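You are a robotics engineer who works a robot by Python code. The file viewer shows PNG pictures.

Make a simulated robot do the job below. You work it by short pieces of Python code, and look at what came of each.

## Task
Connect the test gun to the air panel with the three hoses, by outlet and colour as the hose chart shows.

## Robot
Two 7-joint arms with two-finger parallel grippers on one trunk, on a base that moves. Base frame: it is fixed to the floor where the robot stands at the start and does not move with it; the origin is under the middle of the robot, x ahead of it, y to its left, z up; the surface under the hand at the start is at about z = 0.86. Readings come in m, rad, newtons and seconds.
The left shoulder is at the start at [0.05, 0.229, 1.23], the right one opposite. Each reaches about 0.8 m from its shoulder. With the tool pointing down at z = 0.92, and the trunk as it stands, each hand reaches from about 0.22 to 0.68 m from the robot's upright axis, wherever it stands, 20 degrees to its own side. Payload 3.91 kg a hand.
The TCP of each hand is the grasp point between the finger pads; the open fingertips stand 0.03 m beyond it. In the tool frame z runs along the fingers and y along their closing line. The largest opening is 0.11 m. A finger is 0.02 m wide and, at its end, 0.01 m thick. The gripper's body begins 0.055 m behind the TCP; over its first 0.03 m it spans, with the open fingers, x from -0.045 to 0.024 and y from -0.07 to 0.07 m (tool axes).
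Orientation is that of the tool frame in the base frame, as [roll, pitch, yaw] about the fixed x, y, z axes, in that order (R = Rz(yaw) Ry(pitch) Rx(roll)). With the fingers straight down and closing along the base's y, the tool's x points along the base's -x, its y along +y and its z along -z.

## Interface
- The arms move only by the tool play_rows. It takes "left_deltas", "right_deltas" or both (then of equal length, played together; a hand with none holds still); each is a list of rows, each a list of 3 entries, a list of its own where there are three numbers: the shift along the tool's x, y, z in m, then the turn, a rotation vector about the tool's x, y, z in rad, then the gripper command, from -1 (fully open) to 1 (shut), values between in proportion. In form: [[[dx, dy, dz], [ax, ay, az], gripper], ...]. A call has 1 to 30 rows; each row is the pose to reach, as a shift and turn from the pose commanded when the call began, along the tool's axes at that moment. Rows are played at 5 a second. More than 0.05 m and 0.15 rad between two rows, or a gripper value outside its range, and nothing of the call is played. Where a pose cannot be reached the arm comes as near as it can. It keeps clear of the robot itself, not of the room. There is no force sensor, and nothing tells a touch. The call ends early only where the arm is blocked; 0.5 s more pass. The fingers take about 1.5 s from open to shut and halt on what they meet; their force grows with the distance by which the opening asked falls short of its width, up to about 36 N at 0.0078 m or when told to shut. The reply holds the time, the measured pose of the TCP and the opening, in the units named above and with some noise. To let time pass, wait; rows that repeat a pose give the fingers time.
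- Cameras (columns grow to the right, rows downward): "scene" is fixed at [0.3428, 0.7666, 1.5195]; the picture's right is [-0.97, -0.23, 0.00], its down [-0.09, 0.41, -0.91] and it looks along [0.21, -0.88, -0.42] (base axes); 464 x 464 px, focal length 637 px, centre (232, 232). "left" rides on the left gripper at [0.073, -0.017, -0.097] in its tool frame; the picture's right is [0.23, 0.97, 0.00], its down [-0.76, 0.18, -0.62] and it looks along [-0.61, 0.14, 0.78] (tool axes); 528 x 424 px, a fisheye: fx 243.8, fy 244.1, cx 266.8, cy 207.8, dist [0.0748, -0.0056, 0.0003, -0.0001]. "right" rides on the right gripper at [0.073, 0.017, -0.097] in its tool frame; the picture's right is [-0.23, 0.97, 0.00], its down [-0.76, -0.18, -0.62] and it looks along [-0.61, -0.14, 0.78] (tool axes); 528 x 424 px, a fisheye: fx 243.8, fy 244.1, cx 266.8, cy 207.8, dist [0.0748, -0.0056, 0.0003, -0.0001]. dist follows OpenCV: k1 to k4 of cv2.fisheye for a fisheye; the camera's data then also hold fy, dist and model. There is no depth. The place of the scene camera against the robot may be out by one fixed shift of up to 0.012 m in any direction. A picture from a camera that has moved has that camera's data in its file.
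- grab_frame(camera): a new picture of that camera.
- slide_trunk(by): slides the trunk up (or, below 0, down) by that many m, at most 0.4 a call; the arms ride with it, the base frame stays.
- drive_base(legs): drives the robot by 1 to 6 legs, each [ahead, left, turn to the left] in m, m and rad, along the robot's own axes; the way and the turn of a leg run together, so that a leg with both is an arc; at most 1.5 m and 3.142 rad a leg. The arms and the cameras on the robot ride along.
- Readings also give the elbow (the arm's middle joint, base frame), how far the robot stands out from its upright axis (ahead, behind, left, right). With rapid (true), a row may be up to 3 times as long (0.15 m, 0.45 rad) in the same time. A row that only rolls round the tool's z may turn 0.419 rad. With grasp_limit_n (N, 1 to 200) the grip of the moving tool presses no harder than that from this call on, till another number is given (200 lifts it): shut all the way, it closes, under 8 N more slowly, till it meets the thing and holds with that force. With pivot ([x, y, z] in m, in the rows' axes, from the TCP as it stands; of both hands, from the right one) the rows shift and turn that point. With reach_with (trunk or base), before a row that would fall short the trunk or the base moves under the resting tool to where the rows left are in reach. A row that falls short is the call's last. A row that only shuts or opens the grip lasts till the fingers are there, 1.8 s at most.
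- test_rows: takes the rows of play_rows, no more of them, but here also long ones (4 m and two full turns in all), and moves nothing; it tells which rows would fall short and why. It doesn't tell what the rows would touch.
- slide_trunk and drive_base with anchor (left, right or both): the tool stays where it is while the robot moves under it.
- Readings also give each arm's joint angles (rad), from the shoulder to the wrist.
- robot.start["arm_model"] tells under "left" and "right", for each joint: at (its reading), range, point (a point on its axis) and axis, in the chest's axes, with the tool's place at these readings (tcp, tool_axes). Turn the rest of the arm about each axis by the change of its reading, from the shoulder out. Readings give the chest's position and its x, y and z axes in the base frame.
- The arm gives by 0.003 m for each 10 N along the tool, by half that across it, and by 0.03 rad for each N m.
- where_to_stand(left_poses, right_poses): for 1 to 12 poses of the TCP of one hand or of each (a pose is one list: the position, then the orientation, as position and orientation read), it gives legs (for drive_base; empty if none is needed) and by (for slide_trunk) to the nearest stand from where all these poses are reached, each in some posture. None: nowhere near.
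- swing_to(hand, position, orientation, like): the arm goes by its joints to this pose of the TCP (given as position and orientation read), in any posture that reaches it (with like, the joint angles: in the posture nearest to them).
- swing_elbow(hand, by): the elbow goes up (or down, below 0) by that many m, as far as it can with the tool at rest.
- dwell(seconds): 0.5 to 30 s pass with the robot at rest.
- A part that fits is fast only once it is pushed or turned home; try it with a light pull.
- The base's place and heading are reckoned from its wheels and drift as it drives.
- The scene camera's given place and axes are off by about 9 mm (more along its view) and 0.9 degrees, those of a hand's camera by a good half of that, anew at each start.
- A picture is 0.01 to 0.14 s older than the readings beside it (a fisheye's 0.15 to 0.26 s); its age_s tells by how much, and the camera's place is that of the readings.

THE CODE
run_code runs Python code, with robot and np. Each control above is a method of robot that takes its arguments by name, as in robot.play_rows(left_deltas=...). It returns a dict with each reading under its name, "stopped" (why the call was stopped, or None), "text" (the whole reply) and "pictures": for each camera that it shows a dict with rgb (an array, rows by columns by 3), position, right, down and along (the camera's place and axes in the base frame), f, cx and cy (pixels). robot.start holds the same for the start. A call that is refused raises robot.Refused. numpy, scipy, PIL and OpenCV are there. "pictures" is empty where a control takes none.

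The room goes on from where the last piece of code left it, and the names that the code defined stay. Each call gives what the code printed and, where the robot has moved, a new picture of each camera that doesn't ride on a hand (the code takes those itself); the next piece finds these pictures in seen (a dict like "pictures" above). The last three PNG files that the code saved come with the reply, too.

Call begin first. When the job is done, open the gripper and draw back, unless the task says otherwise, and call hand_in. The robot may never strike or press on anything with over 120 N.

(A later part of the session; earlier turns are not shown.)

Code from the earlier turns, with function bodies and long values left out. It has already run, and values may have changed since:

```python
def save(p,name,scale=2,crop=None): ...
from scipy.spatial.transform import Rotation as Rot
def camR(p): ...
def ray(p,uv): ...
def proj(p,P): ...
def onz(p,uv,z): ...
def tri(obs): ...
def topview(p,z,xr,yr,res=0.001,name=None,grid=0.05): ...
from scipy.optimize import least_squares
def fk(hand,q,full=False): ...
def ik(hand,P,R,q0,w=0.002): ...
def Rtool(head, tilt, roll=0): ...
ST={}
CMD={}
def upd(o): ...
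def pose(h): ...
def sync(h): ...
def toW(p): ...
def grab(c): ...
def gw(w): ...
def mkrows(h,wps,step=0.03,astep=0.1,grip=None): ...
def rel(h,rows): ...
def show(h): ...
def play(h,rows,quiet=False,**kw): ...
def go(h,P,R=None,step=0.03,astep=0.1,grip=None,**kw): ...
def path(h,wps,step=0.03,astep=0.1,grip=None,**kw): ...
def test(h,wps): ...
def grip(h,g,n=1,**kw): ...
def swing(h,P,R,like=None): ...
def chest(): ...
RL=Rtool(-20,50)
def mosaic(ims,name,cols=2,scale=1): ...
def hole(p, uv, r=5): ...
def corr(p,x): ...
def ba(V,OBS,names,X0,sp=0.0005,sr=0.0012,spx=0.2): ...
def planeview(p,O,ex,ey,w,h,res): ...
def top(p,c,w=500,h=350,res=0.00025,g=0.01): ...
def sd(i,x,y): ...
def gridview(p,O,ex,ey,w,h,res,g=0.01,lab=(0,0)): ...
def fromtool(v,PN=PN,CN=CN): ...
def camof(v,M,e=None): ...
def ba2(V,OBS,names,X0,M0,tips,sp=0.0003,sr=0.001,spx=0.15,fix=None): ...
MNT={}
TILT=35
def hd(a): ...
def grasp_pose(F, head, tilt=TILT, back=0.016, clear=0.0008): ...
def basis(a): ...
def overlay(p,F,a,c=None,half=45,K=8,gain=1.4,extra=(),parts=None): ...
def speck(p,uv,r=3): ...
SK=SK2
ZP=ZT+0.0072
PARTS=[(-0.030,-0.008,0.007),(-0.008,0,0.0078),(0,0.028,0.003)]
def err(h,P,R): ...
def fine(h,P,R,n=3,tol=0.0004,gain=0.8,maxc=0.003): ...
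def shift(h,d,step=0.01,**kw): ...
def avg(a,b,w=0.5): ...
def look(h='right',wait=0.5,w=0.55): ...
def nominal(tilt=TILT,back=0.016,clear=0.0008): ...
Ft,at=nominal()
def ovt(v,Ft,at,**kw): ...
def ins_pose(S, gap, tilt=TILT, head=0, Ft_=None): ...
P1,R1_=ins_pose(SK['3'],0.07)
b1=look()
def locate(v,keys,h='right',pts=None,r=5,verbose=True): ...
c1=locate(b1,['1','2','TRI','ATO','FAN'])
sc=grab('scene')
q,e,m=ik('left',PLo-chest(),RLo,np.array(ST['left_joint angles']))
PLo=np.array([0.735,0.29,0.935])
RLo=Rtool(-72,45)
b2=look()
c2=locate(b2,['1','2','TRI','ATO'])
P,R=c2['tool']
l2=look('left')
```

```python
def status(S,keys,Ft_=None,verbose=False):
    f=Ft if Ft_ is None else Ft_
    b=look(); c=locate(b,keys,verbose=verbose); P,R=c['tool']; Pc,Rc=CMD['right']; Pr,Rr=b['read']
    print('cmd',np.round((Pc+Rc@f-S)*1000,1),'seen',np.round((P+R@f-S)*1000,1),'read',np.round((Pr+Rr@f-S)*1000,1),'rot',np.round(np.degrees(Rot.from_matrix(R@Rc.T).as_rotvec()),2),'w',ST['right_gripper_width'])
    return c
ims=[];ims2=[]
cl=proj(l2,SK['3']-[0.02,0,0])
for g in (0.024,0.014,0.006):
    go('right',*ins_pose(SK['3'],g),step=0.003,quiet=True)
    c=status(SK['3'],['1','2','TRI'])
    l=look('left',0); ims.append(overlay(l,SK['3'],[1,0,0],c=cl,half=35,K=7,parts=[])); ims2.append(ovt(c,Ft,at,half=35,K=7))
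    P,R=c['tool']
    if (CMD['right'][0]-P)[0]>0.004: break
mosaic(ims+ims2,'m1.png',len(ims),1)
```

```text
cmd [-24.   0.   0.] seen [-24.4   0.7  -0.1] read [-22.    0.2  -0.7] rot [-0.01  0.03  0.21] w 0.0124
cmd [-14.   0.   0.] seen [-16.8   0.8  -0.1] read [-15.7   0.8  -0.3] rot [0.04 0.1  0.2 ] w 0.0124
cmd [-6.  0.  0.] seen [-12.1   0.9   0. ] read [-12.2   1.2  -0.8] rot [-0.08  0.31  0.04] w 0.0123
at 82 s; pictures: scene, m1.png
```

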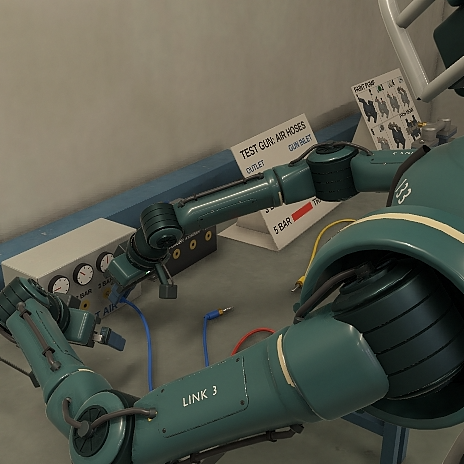

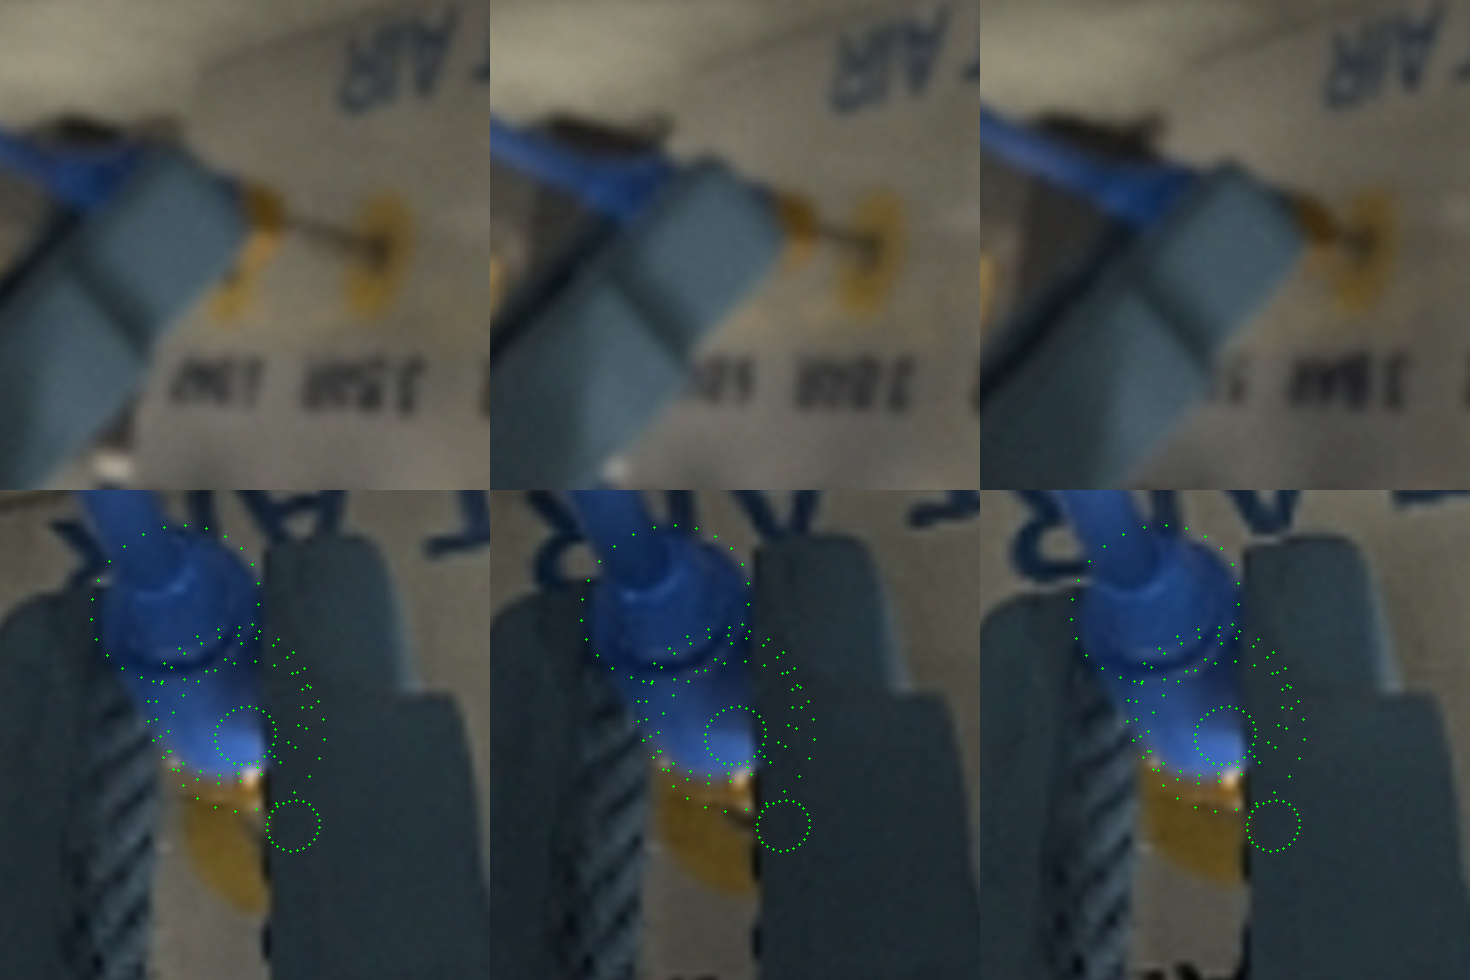

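```python
ims=[];ims2=[]
off=np.array([0,0.0009,0])
for g in (0.006,0.004,0.002):
    go('right',*ins_pose(SK['3']+off,g),step=0.002,quiet=True)
    c=status(SK['3'],['1','2','TRI'])
    l=look('left',0); ims.append(overlay(l,SK['3'],[1,0,0],c=cl,half=35,K=7,parts=[])); ims2.append(ovt(c,Ft,at,half=35,K=7))
    P,R=c['tool']
    if (CMD['right'][0]-P)[0]>0.009: break
mosaic(ims+ims2,'m1.png',len(ims),1)
```

```text
cmd [-6.   0.9  0. ] seen [-11.9   0.9   0. ] read [-11.8   1.4  -0.7] rot [-0.12  0.29 -0.06] w 0.0123
cmd [-4.   0.9  0. ] seen [-11.5   0.9   0.1] read [-11.3   1.5   0.2] rot [-0.14  0.41 -0.08] w 0.0123
cmd [-2.   0.9  0. ] seen [-7.9  0.8  0.1] read [-8.5  1.9  0.3] rot [-0.09  0.34 -0.04] w 0.0123
at 85 s; pictures: scene, m1.png
```

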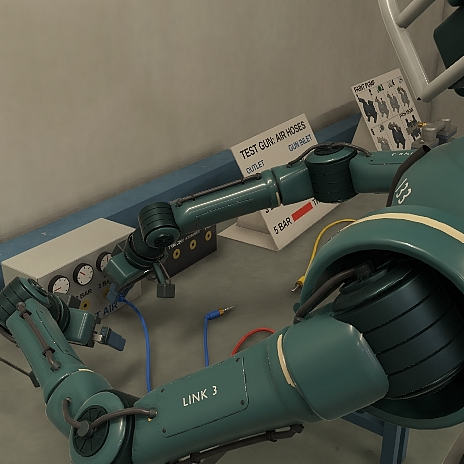

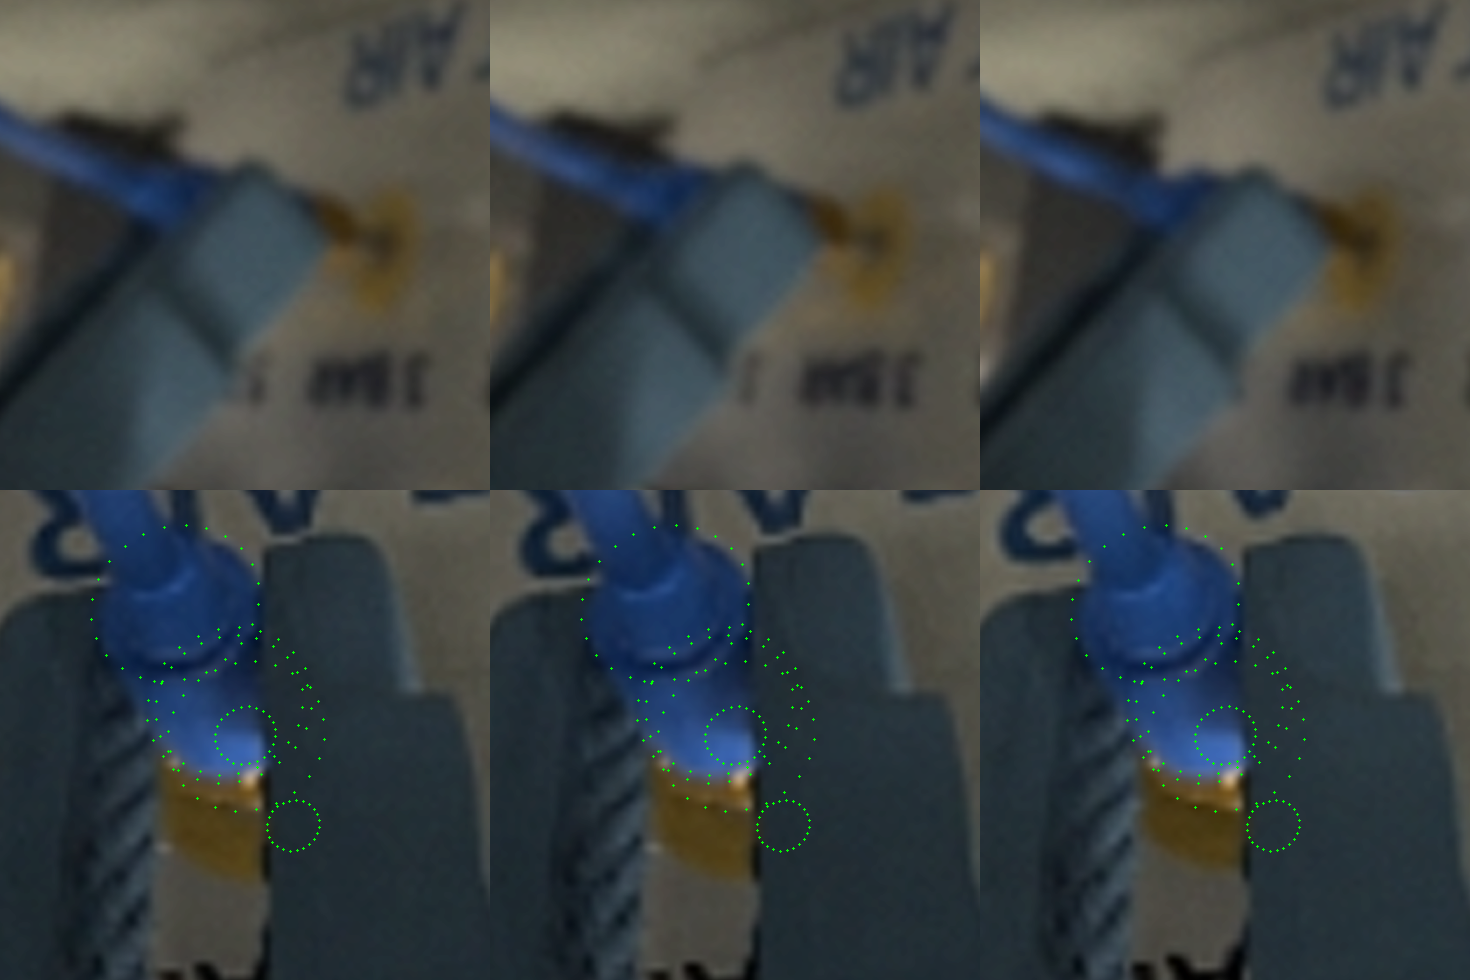

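```python
ims=[];ims2=[]
for g in (0.0,-0.002,-0.004,-0.006,-0.008):
    go('right',*ins_pose(SK['3']+off,g),step=0.002,quiet=True)
    c=status(SK['3'],['1','2','TRI'])
    l=look('left',0); ims.append(overlay(l,SK['3'],[1,0,0],c=cl,half=30,K=5,parts=[])); ims2.append(ovt(c,Ft,at,half=30,K=5))
    P,R=c['tool']
    if (CMD['right'][0]-P)[0]>0.0095: break
mosaic(ims+ims2,'m1.png',len(ims),1)
```

```text
cmd [0.  0.9 0. ] seen [-5.6  0.8  0.1] read [-5.   1.   0.9] rot [-0.1   0.27  0.01] w 0.0123
cmd [2.  0.9 0. ] seen [-3.3  0.7  0.2] read [-2.4  0.9  0.2] rot [-0.11  0.34 -0.02] w 0.0123
cmd [4.  0.9 0. ] seen [-1.6  0.7  0.2] read [ 0.3 -0.1  0.8] rot [-0.12  0.31 -0.01] w 0.0123
cmd [6.  0.9 0. ] seen [-1.1  0.7  0.1] read [ 0.7 -0.1  0.8] rot [-0.16  0.39 -0.01] w 0.0123
cmd [8.  0.9 0. ] seen [ 3.7  1.8 -0.8] read [ 0.6 -0.2  0.8] rot [-0.34  0.46  1.45] w 0.0123
at 90 s; pictures: scene, m1.png
```

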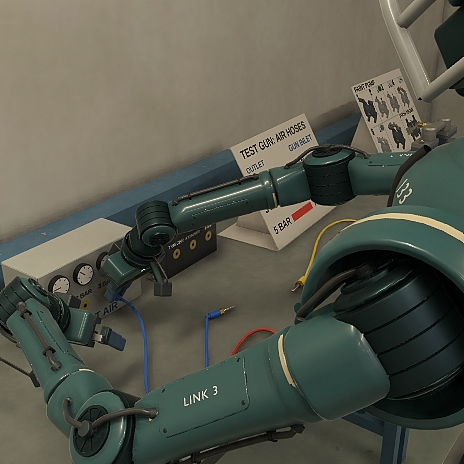

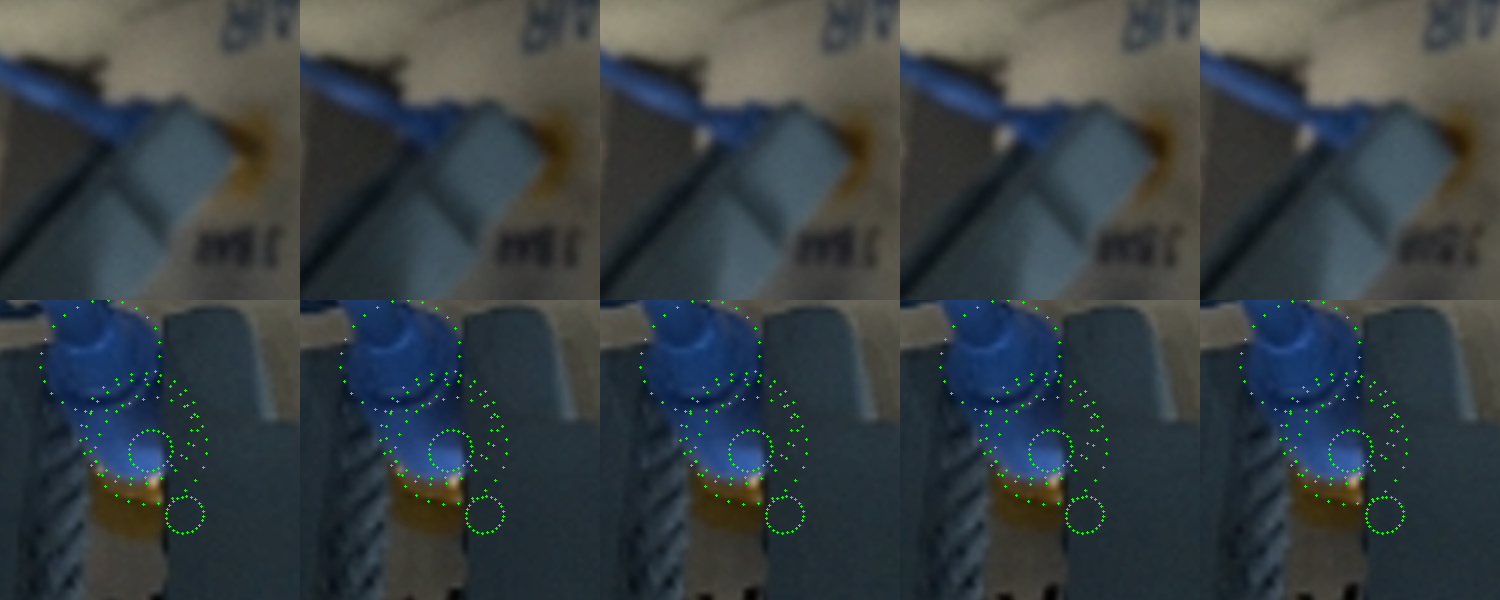

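```python
def status(S,keys,Ft_=None,verbose=False):
    f=Ft if Ft_ is None else Ft_
    b=look(w=0.0); c=locate(b,keys[:1],verbose=False); c=camof(dict(b,tool=avg(b['tool'],c['tool'],1.0)),MNT['right'])
    obs=[(k,hole(c,proj(c,SK[k]))) for k in keys]
    def f_(e):
        cc=camof(b,MNT['right'],e); return np.r_[np.ravel([(proj(cc,SK[k])-uv)/0.15 for k,uv in obs]),e[:3]/0.0015,e[3:]/0.003]
    o=least_squares(f_,np.zeros(6),x_scale=0.001); P,R=b['tool']; P=P+o.x[:3]; R=Rot.from_rotvec(o.x[3:]).as_matrix()@R
    c=camof(dict(b,tool=(P,R)),MNT['right']); Pc,Rc=CMD['right']; Pr,Rr=b['read']
    print('cmd',np.round((Pc+Rc@f-S)*1000,1),'seen',np.round((P+R@f-S)*1000,1),'read',np.round((Pr+Rr@f-S)*1000,1),'rot',np.round(np.degrees(Rot.from_matrix(R@Rc.T).as_rotvec()),2),'w',ST['right_gripper_width'],'res %.2f'%(np.abs(o.fun[:-6]).max()*0.15))
    return c
c=status(SK['3'],['2','1','TRI'])
for g in (0.001,0.004,0.001):
    go('right',*ins_pose(SK['3']+off,g),step=0.003,quiet=True)
    c=status(SK['3'],['2','1','TRI'])
```

```text
cmd [8.  0.9 0. ] seen [-1.2  0.7  0.2] read [ 0.6 -0.2  0.8] rot [-0.17  0.98 -0.01] w 0.0123 res 0.04
cmd [-1.   0.9  0. ] seen [-1.2  0.6 -0. ] read [-0.2  1.6 -0.2] rot [-0.02  0.05  0.15] w 0.0123 res 0.04
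cmd [-4.   0.9  0. ] seen [-1.3  0.5 -0.1] read [-0.1  1.6 -0.1] rot [ 0.11 -0.34  0.29] w 0.0123 res 0.08
cmd [-1.   0.9  0. ] seen [-1.4  0.5  0. ] read [-0.2  1.7 -0.1] rot [-0.   -0.06  0.2 ] w 0.0123 res 0.08
at 94 s; pictures: scene
```

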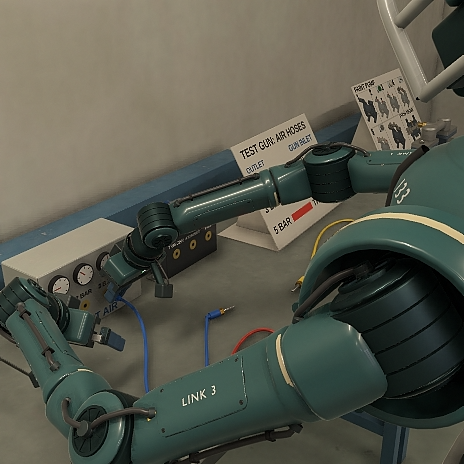

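```python
go('right',*ins_pose(SK['3']+off,-0.006),step=0.003,quiet=True); c=status(SK['3'],['2','1','TRI'])
go('right',*ins_pose(SK['3']+off,0.001),step=0.003,quiet=True)
grip('right',gw(0.032),3)
shift('right',[-0.02,0,0.035],step=0.01); shift('right',[-0.04,-0.05,0.03],step=0.02)
b=look(); c=locate(b,['2','1','TRI']); l=look('left',0)
mosaic([overlay(c,SK['3']-[0.001,0,0],[1,0,0],half=40,K=9,parts=PARTS[:2]),overlay(l,SK['3'],[1,0,0],c=cl,half=40,K=9,parts=[])],'m1.png',2,1)
save(b,'right.png')
path('left',[([0.66,0.42,1.02],Rtool(-55,45)),([0.54,0.55,1.08],RL)],step=0.03)
```

```text
cmd [6.  0.9 0. ] seen [-1.3  0.6  0.2] read [-1.2  0.6  0.6] rot [-0.14  0.8  -0.06] w 0.0123 res 0.05
right P [0.798  0.141  0.9325] err mm [-0.9 -1.3 -0. ] rot err deg [ 0.12 -0.01  0.13] w 0.0319 q [ 1.37  0.09 -1.74  0.86  1.   -0.92  1.03] elb [ 0.47 -0.05  1.17] t 97.6
right P [0.7781 0.1427 0.9673] err mm [-0.8  0.3 -0.2] rot err deg [ 0.12 -0.01  0.13] w 0.0319 q [ 1.44  0.18 -1.75  1.07  0.99 -1.    1.13] elb [ 0.47 -0.08  1.19] t 99.1
right P [0.7395 0.0924 0.9968] err mm [ 0.6  0.  -0.7] rot err deg [ 0.12 -0.01  0.13] w 0.0319 q [ 1.5   0.42 -1.74  1.43  0.96 -1.09  1.22] elb [ 0.46 -0.15  1.21] t 100.3
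locate corr mm [-1.16 -0.22  0.69] deg [-0.04  0.02  0.05] res [-0.05 -0.03  0.07  0.01 -0.02  0.02]
left P [0.5397 0.5507 1.0796] err mm [-0.3  0.7 -0.4] rot err deg [-0.03 -0.13 -0.27] w 0.1099 q [-0.44  1.13  0.57  2.26  1.24 -1.01  0.09] elb [0.13 0.7  1.12] t 104.0
at 104 s; pictures: scene, m1.png, right.png
```

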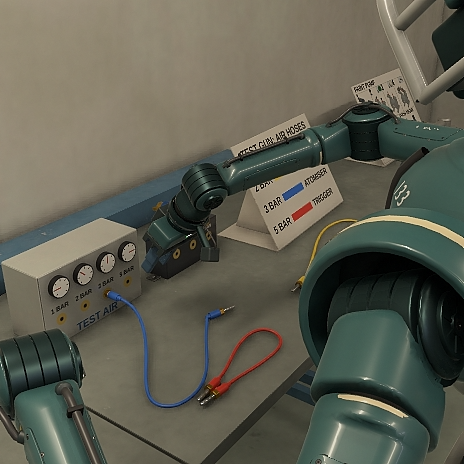

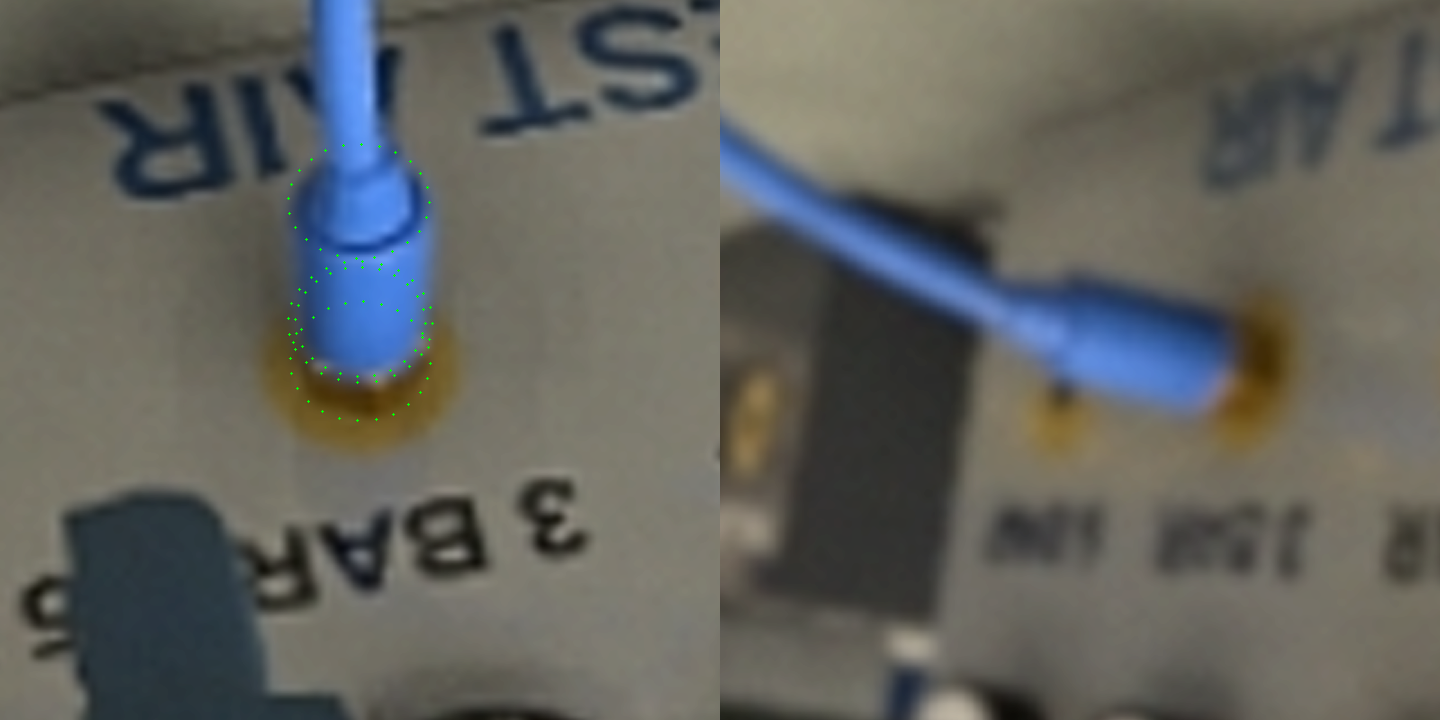

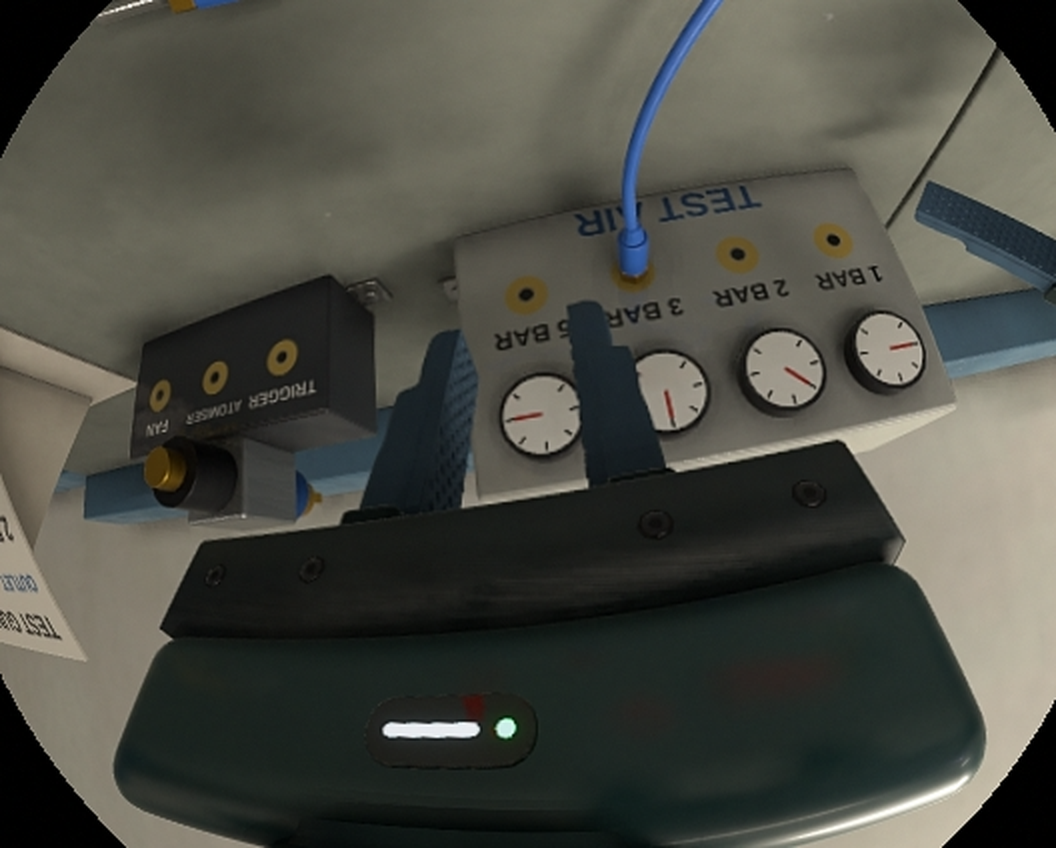

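```python
go('right',[0.66,0.03,1.0],Rtool(0,20),grip=-1.0)
d1=look()
go('right',[0.655,0.04,0.97],Rtool(-85,33))
d2=look()
mosaic([top(d1,[0.65,0.02,ZP],700,500),top(d2,[0.65,0.02,ZP],700,500)],'m1.png',2,1)
save(d1,'right.png')
```

```text
right P [0.6573 0.029  1.0008] err mm [-2.7 -1.   0.8] rot err deg [ 0.14 -0.05  0.27] w 0.1101 q [ 1.55  0.66 -1.72  1.69  1.22 -1.24  1.11] elb [ 0.43 -0.22  1.23] t 105.5
right P [0.6543 0.04   0.9698] err mm [-0.7  0.  -0.2] rot err deg [-0.03  0.32  0.1 ] w 0.1101 q [ 1.44  0.23 -1.72  1.22  1.17 -1.83  2.48] elb [ 0.47 -0.09  1.19] t 109.4
at 110 s; pictures: scene, m1.png, right.png
```

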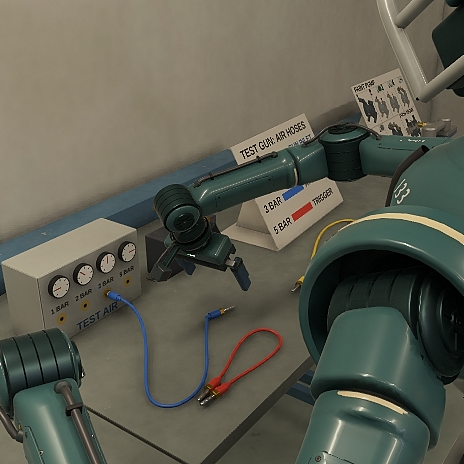

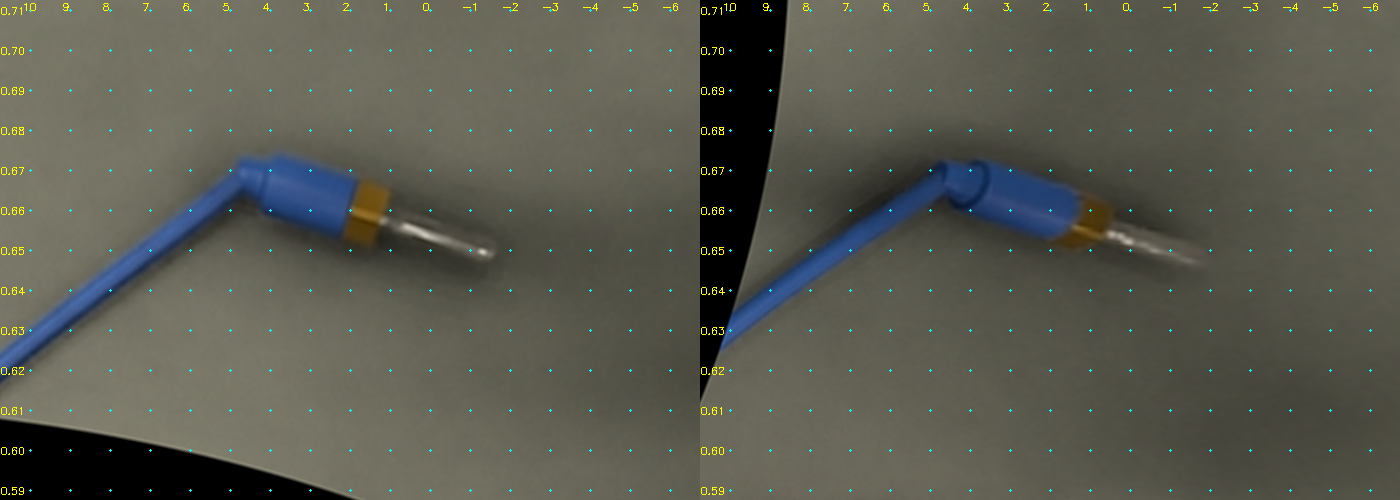

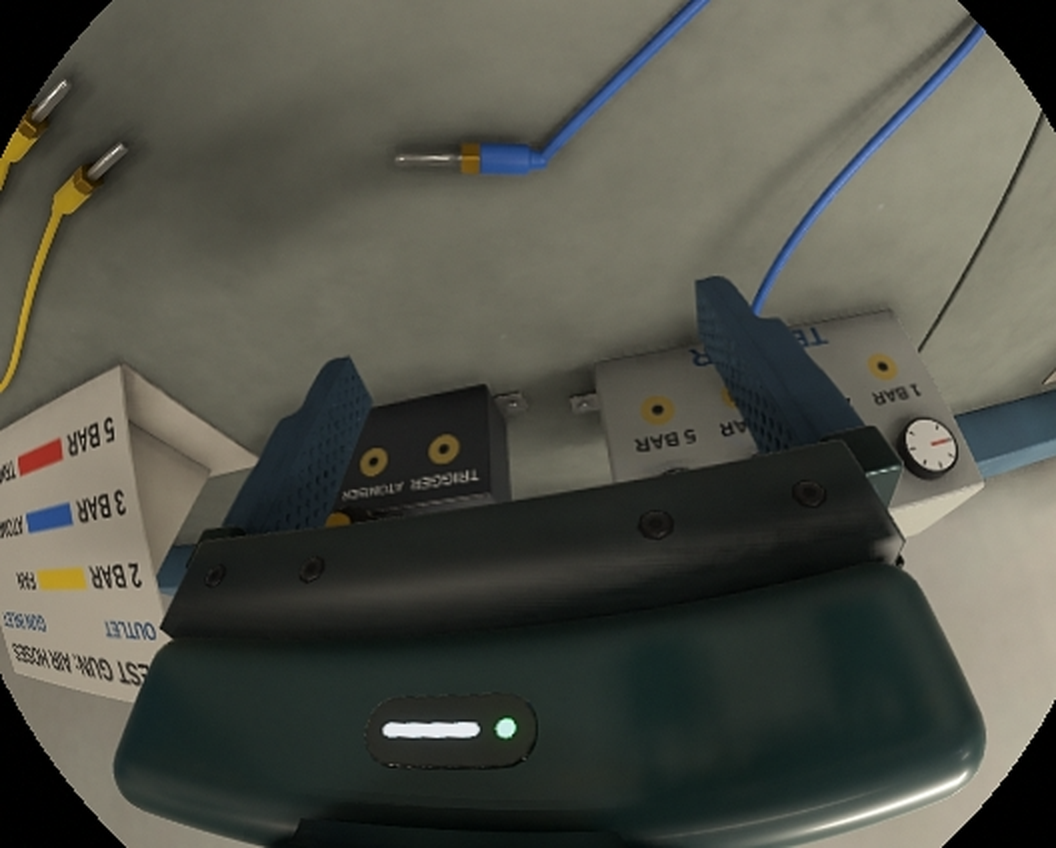

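```python
F=[0.6568,0.0118,ZP]; H=-107
Pg,Rg=grasp_pose(F,H)
test('right',[(Pg+[0,0,0.03],Rg),(Pg,Rg)])
go('right',Pg+[0,0,0.02],Rg,step=0.015,grip=gw(0.034))
e1=look()
mosaic([overlay(v,F,hd(H),half=40,K=6) for v in (d1,d2,e1)],'m1.png',3,1)
```

```text
every row is in reach
right P [0.6662 0.0438 0.911 ] err mm [-0.3  0.5  0.9] rot err deg [ 0.11 -0.   -0.34] w 0.0334 q [ 1.31  0.01 -1.69  0.7   1.17 -1.81  2.59] elb [ 0.47 -0.03  1.15] t 111.3
at 112 s; pictures: scene, m1.png
```

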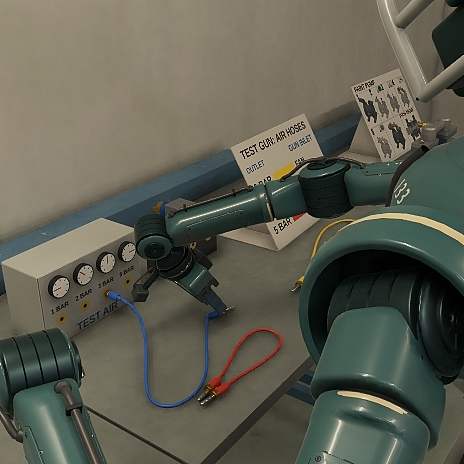

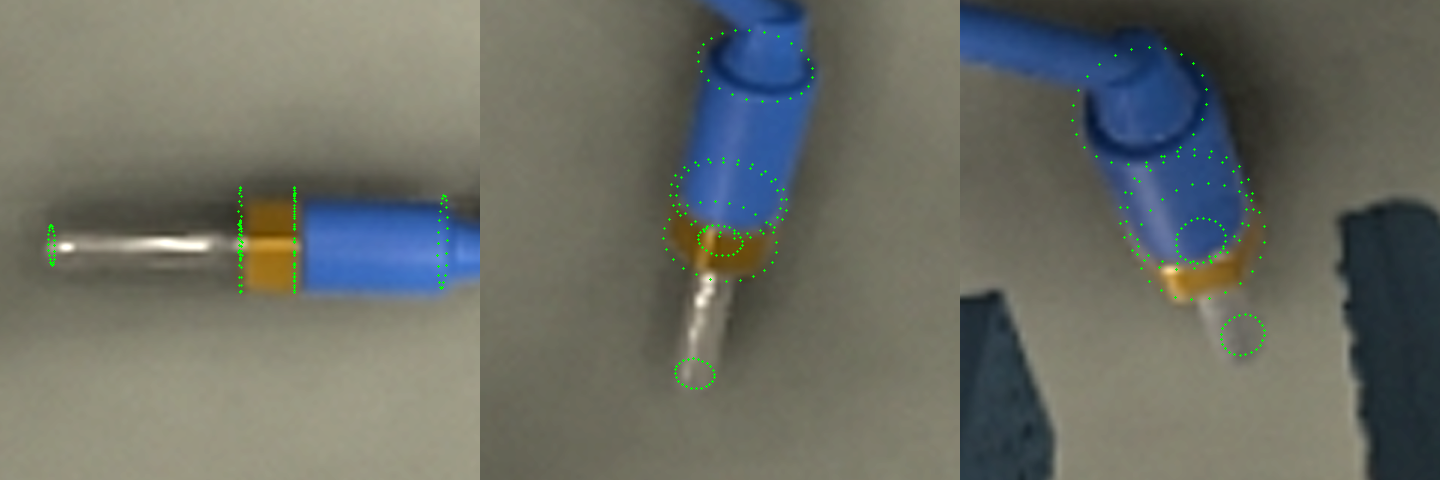

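```python
def pick(F,H,lift=0.045,**kw):
    Pg,Rg=grasp_pose(F,H,**kw)
    go('right',Pg,Rg,step=0.005)
    u0=look()
    grip('right',gw(0.018),2,quiet=True); grip('right',1.0,3)
    u1=look()
    shift('right',[0,0,lift])
    u2=look()
    mosaic([overlay(u0,F,hd(H),half=35,K=7),ovt(u1,Ft,at,half=35,K=7),ovt(u2,Ft,at,half=35,K=7)],'m1.png',3,1)
    return u2
F=[0.6568,0.0122,ZP]; H=-107.5
u=pick(F,H)
```

```text
right P [0.6655 0.0427 0.8903] err mm [-1.2 -0.9  0.2] rot err deg [ 0.12  0.04 -0.22] w 0.0338 q [ 1.27 -0.03 -1.69  0.61  1.15 -1.77  2.56] elb [ 0.46 -0.01  1.14] t 113.1
right P [0.6655 0.0428 0.8907] err mm [-1.2 -0.8  0.6] rot err deg [ 0.12  0.04 -0.22] w 0.0126 q [ 1.27 -0.03 -1.69  0.61  1.15 -1.77  2.57] elb [ 0.46 -0.01  1.14] t 115.4
right P [0.6673 0.0434 0.9354] err mm [ 0.6 -0.2  0.3] rot err deg [ 0.23  0.   -0.28] w 0.0126 q [ 1.36  0.04 -1.7   0.76  1.22 -1.85  2.61] elb [ 0.47 -0.03  1.17] t 117.3
at 118 s; pictures: scene, m1.png
```

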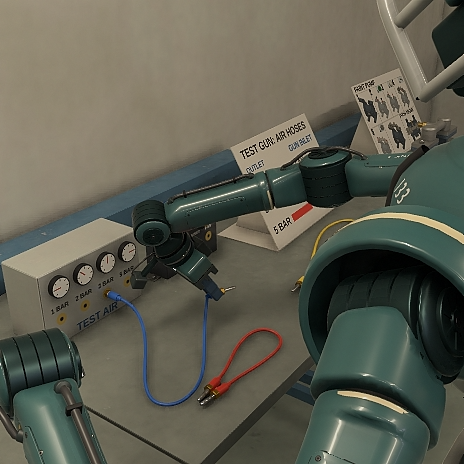

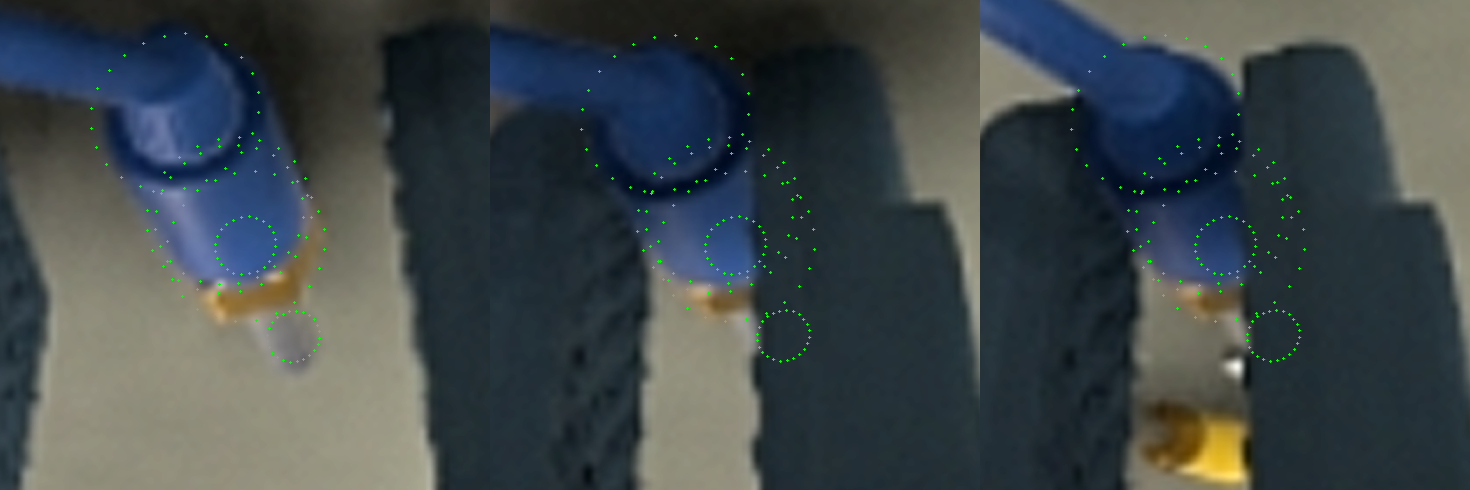

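```python
P1,R1_=ins_pose(SK['ATO'],0.07)
test('right',[(P1,R1_),ins_pose(SK['ATO'],-0.008)])
path('right',[([0.69,-0.02,0.95],Rtool(-60,35)),(P1,R1_)],step=0.015,astep=0.07)
c=status(SK['ATO'],['TRI','5'])
save(c,'right.png')
PLo=np.array([0.73,0.05,0.955]);RLo=Rtool(-72,45)
test('left',[([0.62,0.35,1.05],Rtool(-55,45)),(PLo+[0,0,0.05],RLo),(PLo,RLo)])
```

```text
every row is in reach
right P [ 0.7294 -0.1163  0.9324] err mm [-0.7 -0.2 -0.4] rot err deg [ 0.03 -0.01 -0.22] w 0.0126 q [ 1.56  0.83 -2.01  1.46  1.05 -0.68  0.99] elb [ 0.39 -0.26  1.22] t 123.7
cmd [-70.   0.   0.] seen [-70.9  -0.3   0.5] read [-70.9   0.9   1. ] rot [ 0.02  0.12 -0.2 ] w 0.0126 res 0.01
every row is in reach
at 125 s; pictures: scene, right.png
```

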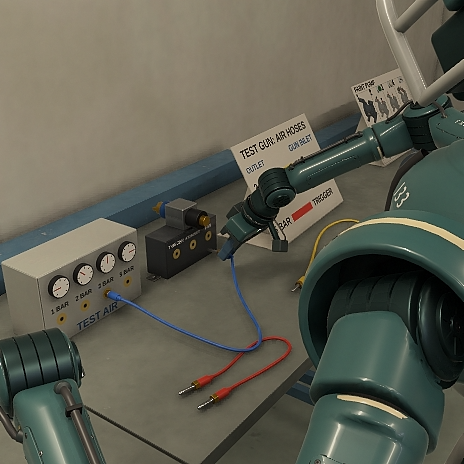

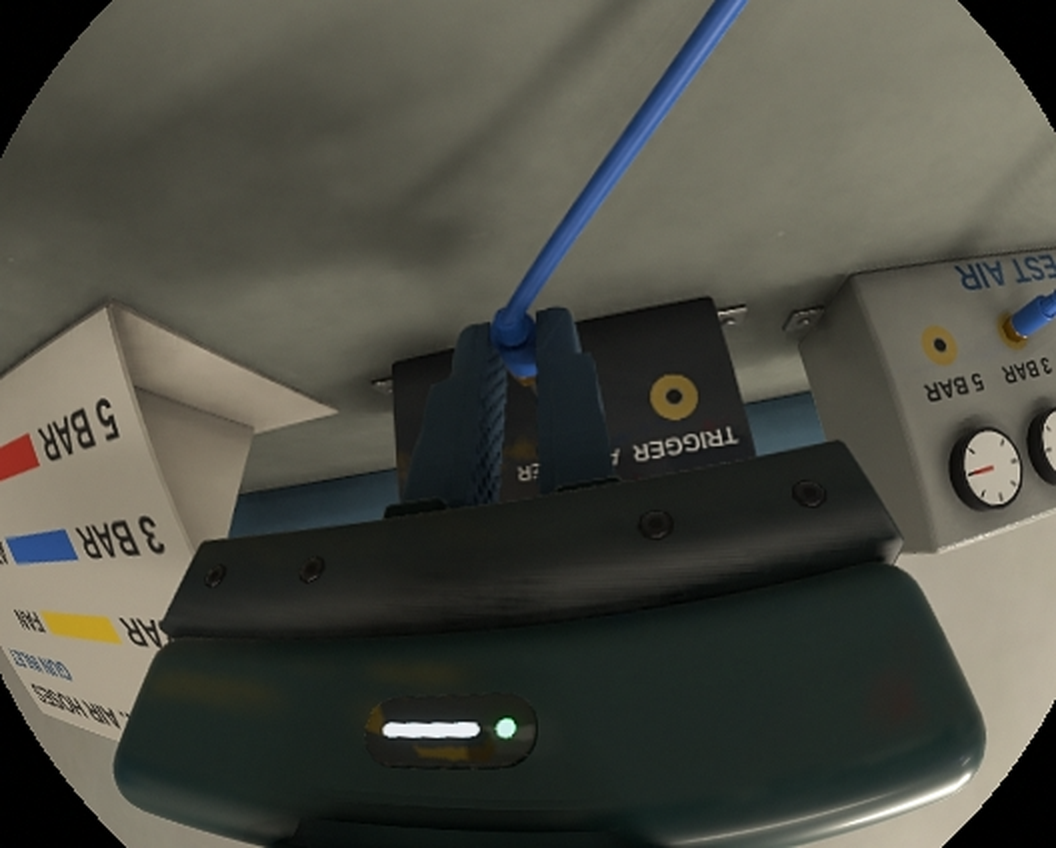

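```python
path('left',[([0.62,0.35,1.05],Rtool(-55,45)),(PLo+[0,0,0.05],RLo),(PLo,RLo)],step=0.025)
off=np.array([0,0.0008,-0.0004])
S=SK['ATO']
go('right',*ins_pose(S+off,0.036),step=0.01)
c=status(S,['TRI','5'])
l=look('left'); save(l,'left.png')
def side(l,S,k2,c,half=45,K=10):
    # left picture, shifted so that a visible socket lands on its prediction
    l=dict(l); 
    uv=proj(l,SK[k2])+np.array([4.5,-2.3]); h=hole(l,uv,4); d=h-proj(l,SK[k2]); l['cx']+=d[0]; l['cy']+=d[1]
    P,R=c['tool']
    return overlay(l,P+R@Ft,R@at,c=proj(l,S-[0.02,0,0]),half=half,K=K,extra=[S],gain=2.2,parts=PARTS[1:]),d
im,d=side(l,S,'TRI',c); print(d); save(im,'m1.png',1)
```

```text
left P [0.7299 0.0499 0.9548] err mm [-0.1 -0.1 -0.2] rot err deg [ 0.27 -0.02  0.19] w 0.1099 q [ 1.08 -0.16 -0.88  0.68  1.18 -0.97 -0.75] elb [0.44 0.35 1.1 ] t 130.3
right P [ 0.763  -0.1163  0.9321] err mm [-1.2 -1.  -0.3] rot err deg [ 0.07  0.05 -0.07] w 0.0126 q [ 1.53  0.74 -1.98  1.28  1.18 -0.66  0.85] elb [ 0.41 -0.24  1.21] t 131.7
cmd [-36.    0.8  -0.4] seen [-36.9  -0.5  -0.5] read [-37.3  -0.4  -0.6] rot [-0.02  0.05 -0.06] w 0.0126 res 0.03
[ 6.25671567 -3.29061837]
at 133 s; pictures: scene, left.png, m1.png
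```

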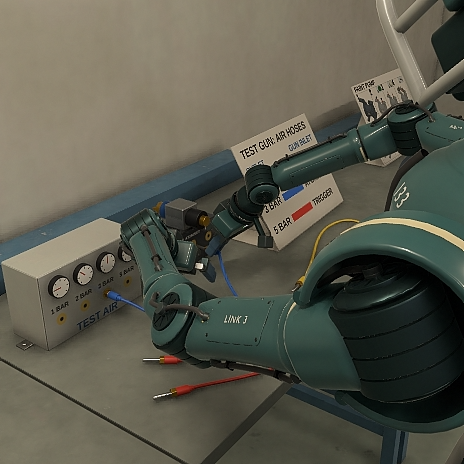

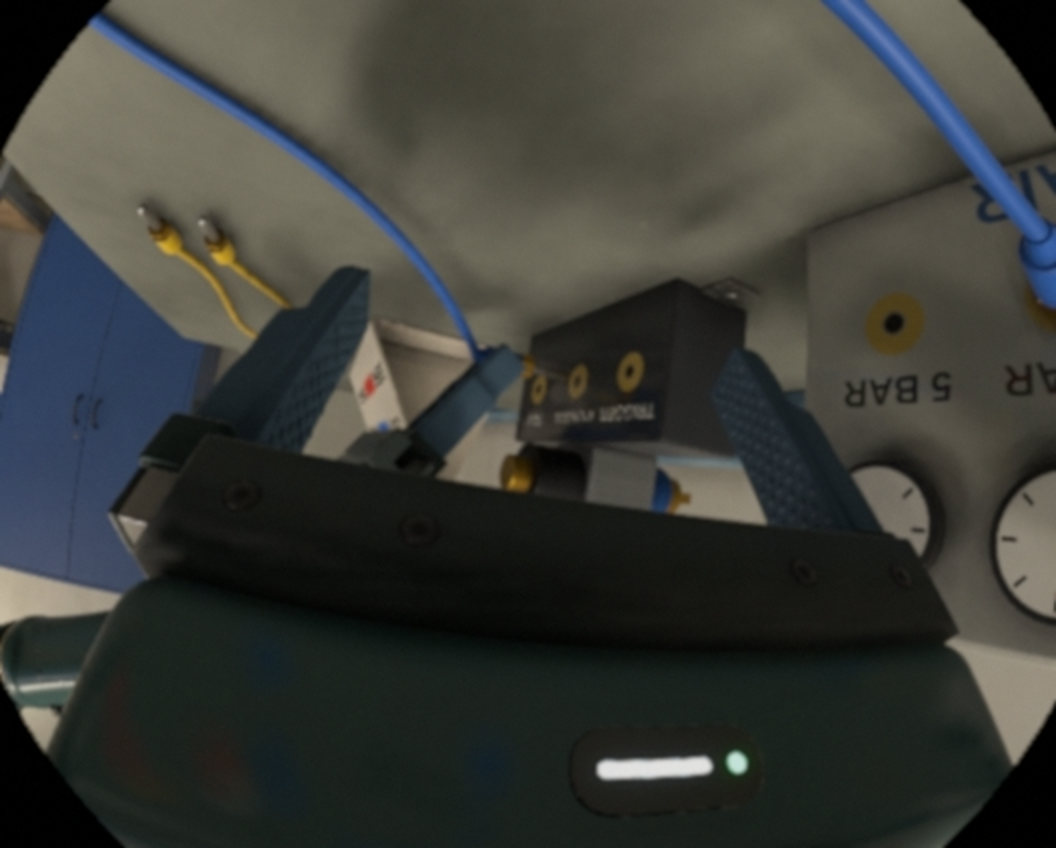

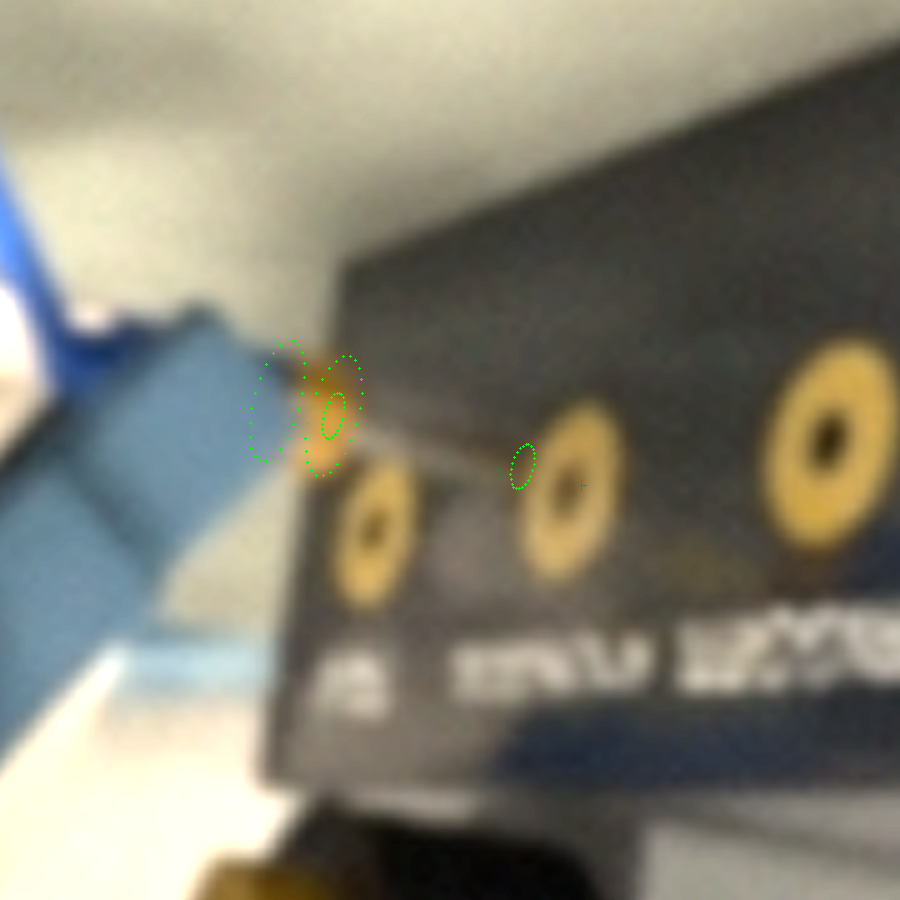

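```python
def push(S,off,keys,gaps,maxlag=0.0095,sidecam=True,name='m1.png'):
    ims=[];ims2=[]
    for g in gaps:
        ok=go('right',*ins_pose(S+off,g),step=0.003,quiet=True)
        c=status(S,keys)
        if sidecam:
            l=look('left',0); ims.append(overlay(l,S,[1,0,0],c=proj(l,S-[0.02,0,-0.02]),half=50,K=3,parts=[],gain=1.8))
        ims2.append(ovt(c,Ft,at,half=30,K=5))
        lag=(CMD['right'][0]-c['tool'][0])[0]
        if not ok or lag>maxlag or (g>0.02 and lag>0.003): print('halt, lag',lag); break
    mosaic(ims+ims2,name,len(ims2),1)
    return c
off=np.array([0,0.0017,0.0])
c=push(S,off,['TRI','5'],(0.033,0.024,0.014,0.006,0.0))
```

```text
cmd [-33.    1.7   0. ] seen [-33.8   0.7   0.1] read [-34.1   2.   -0.2] rot [ 0.02  0.1  -0.09] w 0.0126 res 0.04
cmd [-24.    1.7   0. ] seen [-24.9   0.8   0.8] read [-24.    2.1   1.3] rot [ 0.02 -0.17 -0.07] w 0.0126 res 0.02
cmd [-14.    1.7   0. ] seen [-16.7   1.    1.3] read [-16.7   2.7   2. ] rot [-0.11 -0.17 -0.19] w 0.0126 res 0.03
cmd [-6.   1.7  0. ] seen [-12.8   0.8   1.3] read [-12.3   2.5   1.3] rot [-0.17  0.11 -0.17] w 0.0125 res 0.04
cmd [0.  1.7 0. ] seen [-6.5  0.6  0.7] read [-5.4  1.4  0.8] rot [-0.15  0.34 -0.04] w 0.0125 res 0.05
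at 145 s; pictures: scene, m1.png
```

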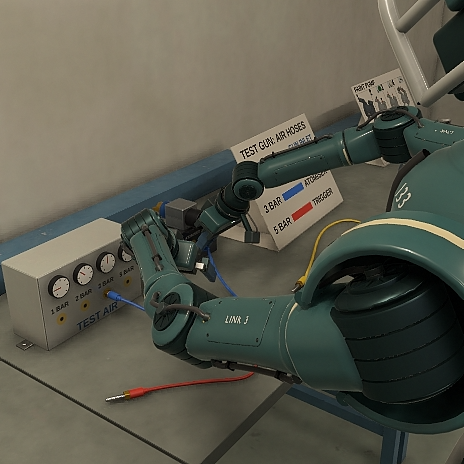

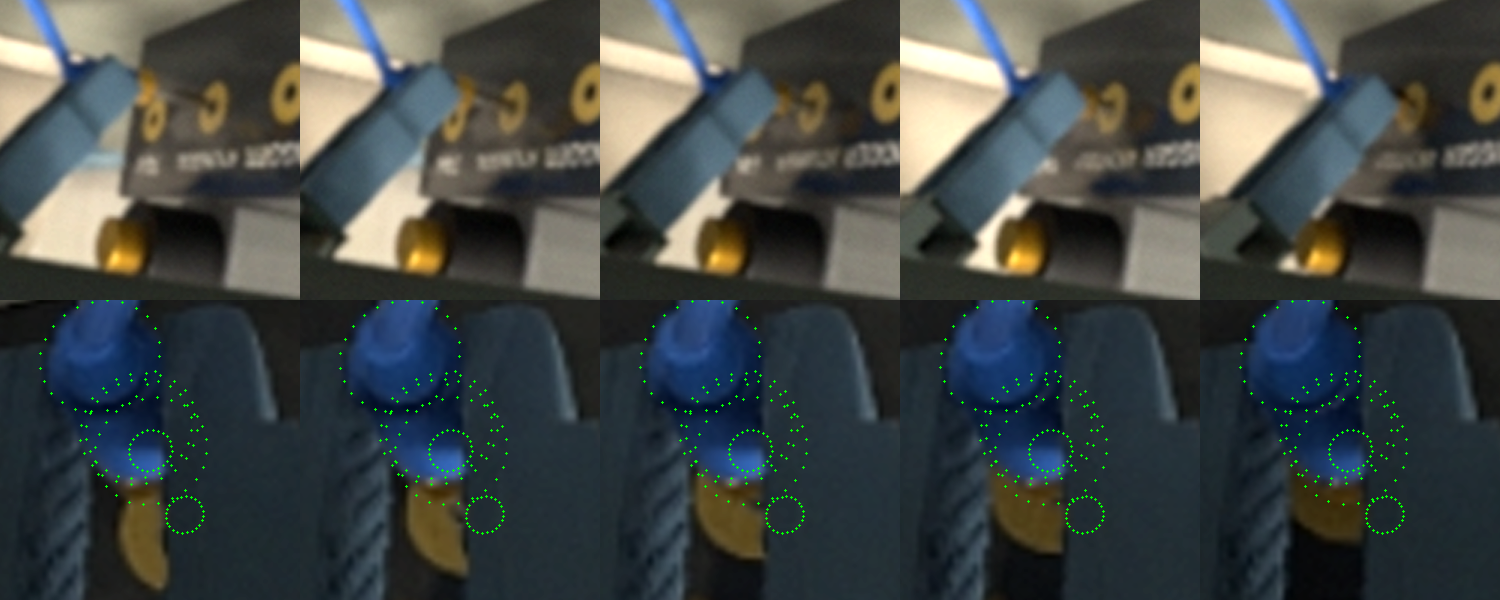

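```python
off=np.array([0,0.0015,0.0004])
c=push(S,off,['TRI','5'],(-0.002,-0.004,-0.006,-0.008))
for g in (0.001,0.004,0.001):
    go('right',*ins_pose(S+off,g),step=0.003,quiet=True); c=status(S,['TRI','5'])
```

```text
cmd [2.  1.5 0.4] seen [-4.8  0.5  0.8] read [-6.   0.5  0.1] rot [-0.17  0.32 -0.18] w 0.0125 res 0.05
cmd [4.  1.5 0.4] seen [-2.8  0.5  0.5] read [-2.8  1.6  0.6] rot [-0.07  0.34 -0.18] w 0.0125 res 0.02
cmd [6.  1.5 0.4] seen [-1.4  0.5  0.5] read [-0.8  0.9  0.8] rot [-0.08  0.51 -0.15] w 0.0125 res 0.02
cmd [8.  1.5 0.4] seen [-1.4  0.4  0.4] read [-0.8  0.8  0.8] rot [-0.11  0.74 -0.08] w 0.0125 res 0.01
cmd [-1.   1.5  0.4] seen [-0.7  0.6  0.3] read [-0.8  1.   0.7] rot [-0.01 -0.06  0.  ] w 0.0125 res 0.04
cmd [-4.   1.5  0.4] seen [-1.   0.5  0.4] read [-1.3  0.3 -0.2] rot [-0.09 -0.3  -0.  ] w 0.0125 res 0.03
cmd [-1.   1.5  0.4] seen [-1.1  0.6  0.4] read [-1.2  0.3 -0.1] rot [-0.11 -0.24 -0.05] w 0.0125 res 0.02
at 153 s; pictures: scene, m1.png
```

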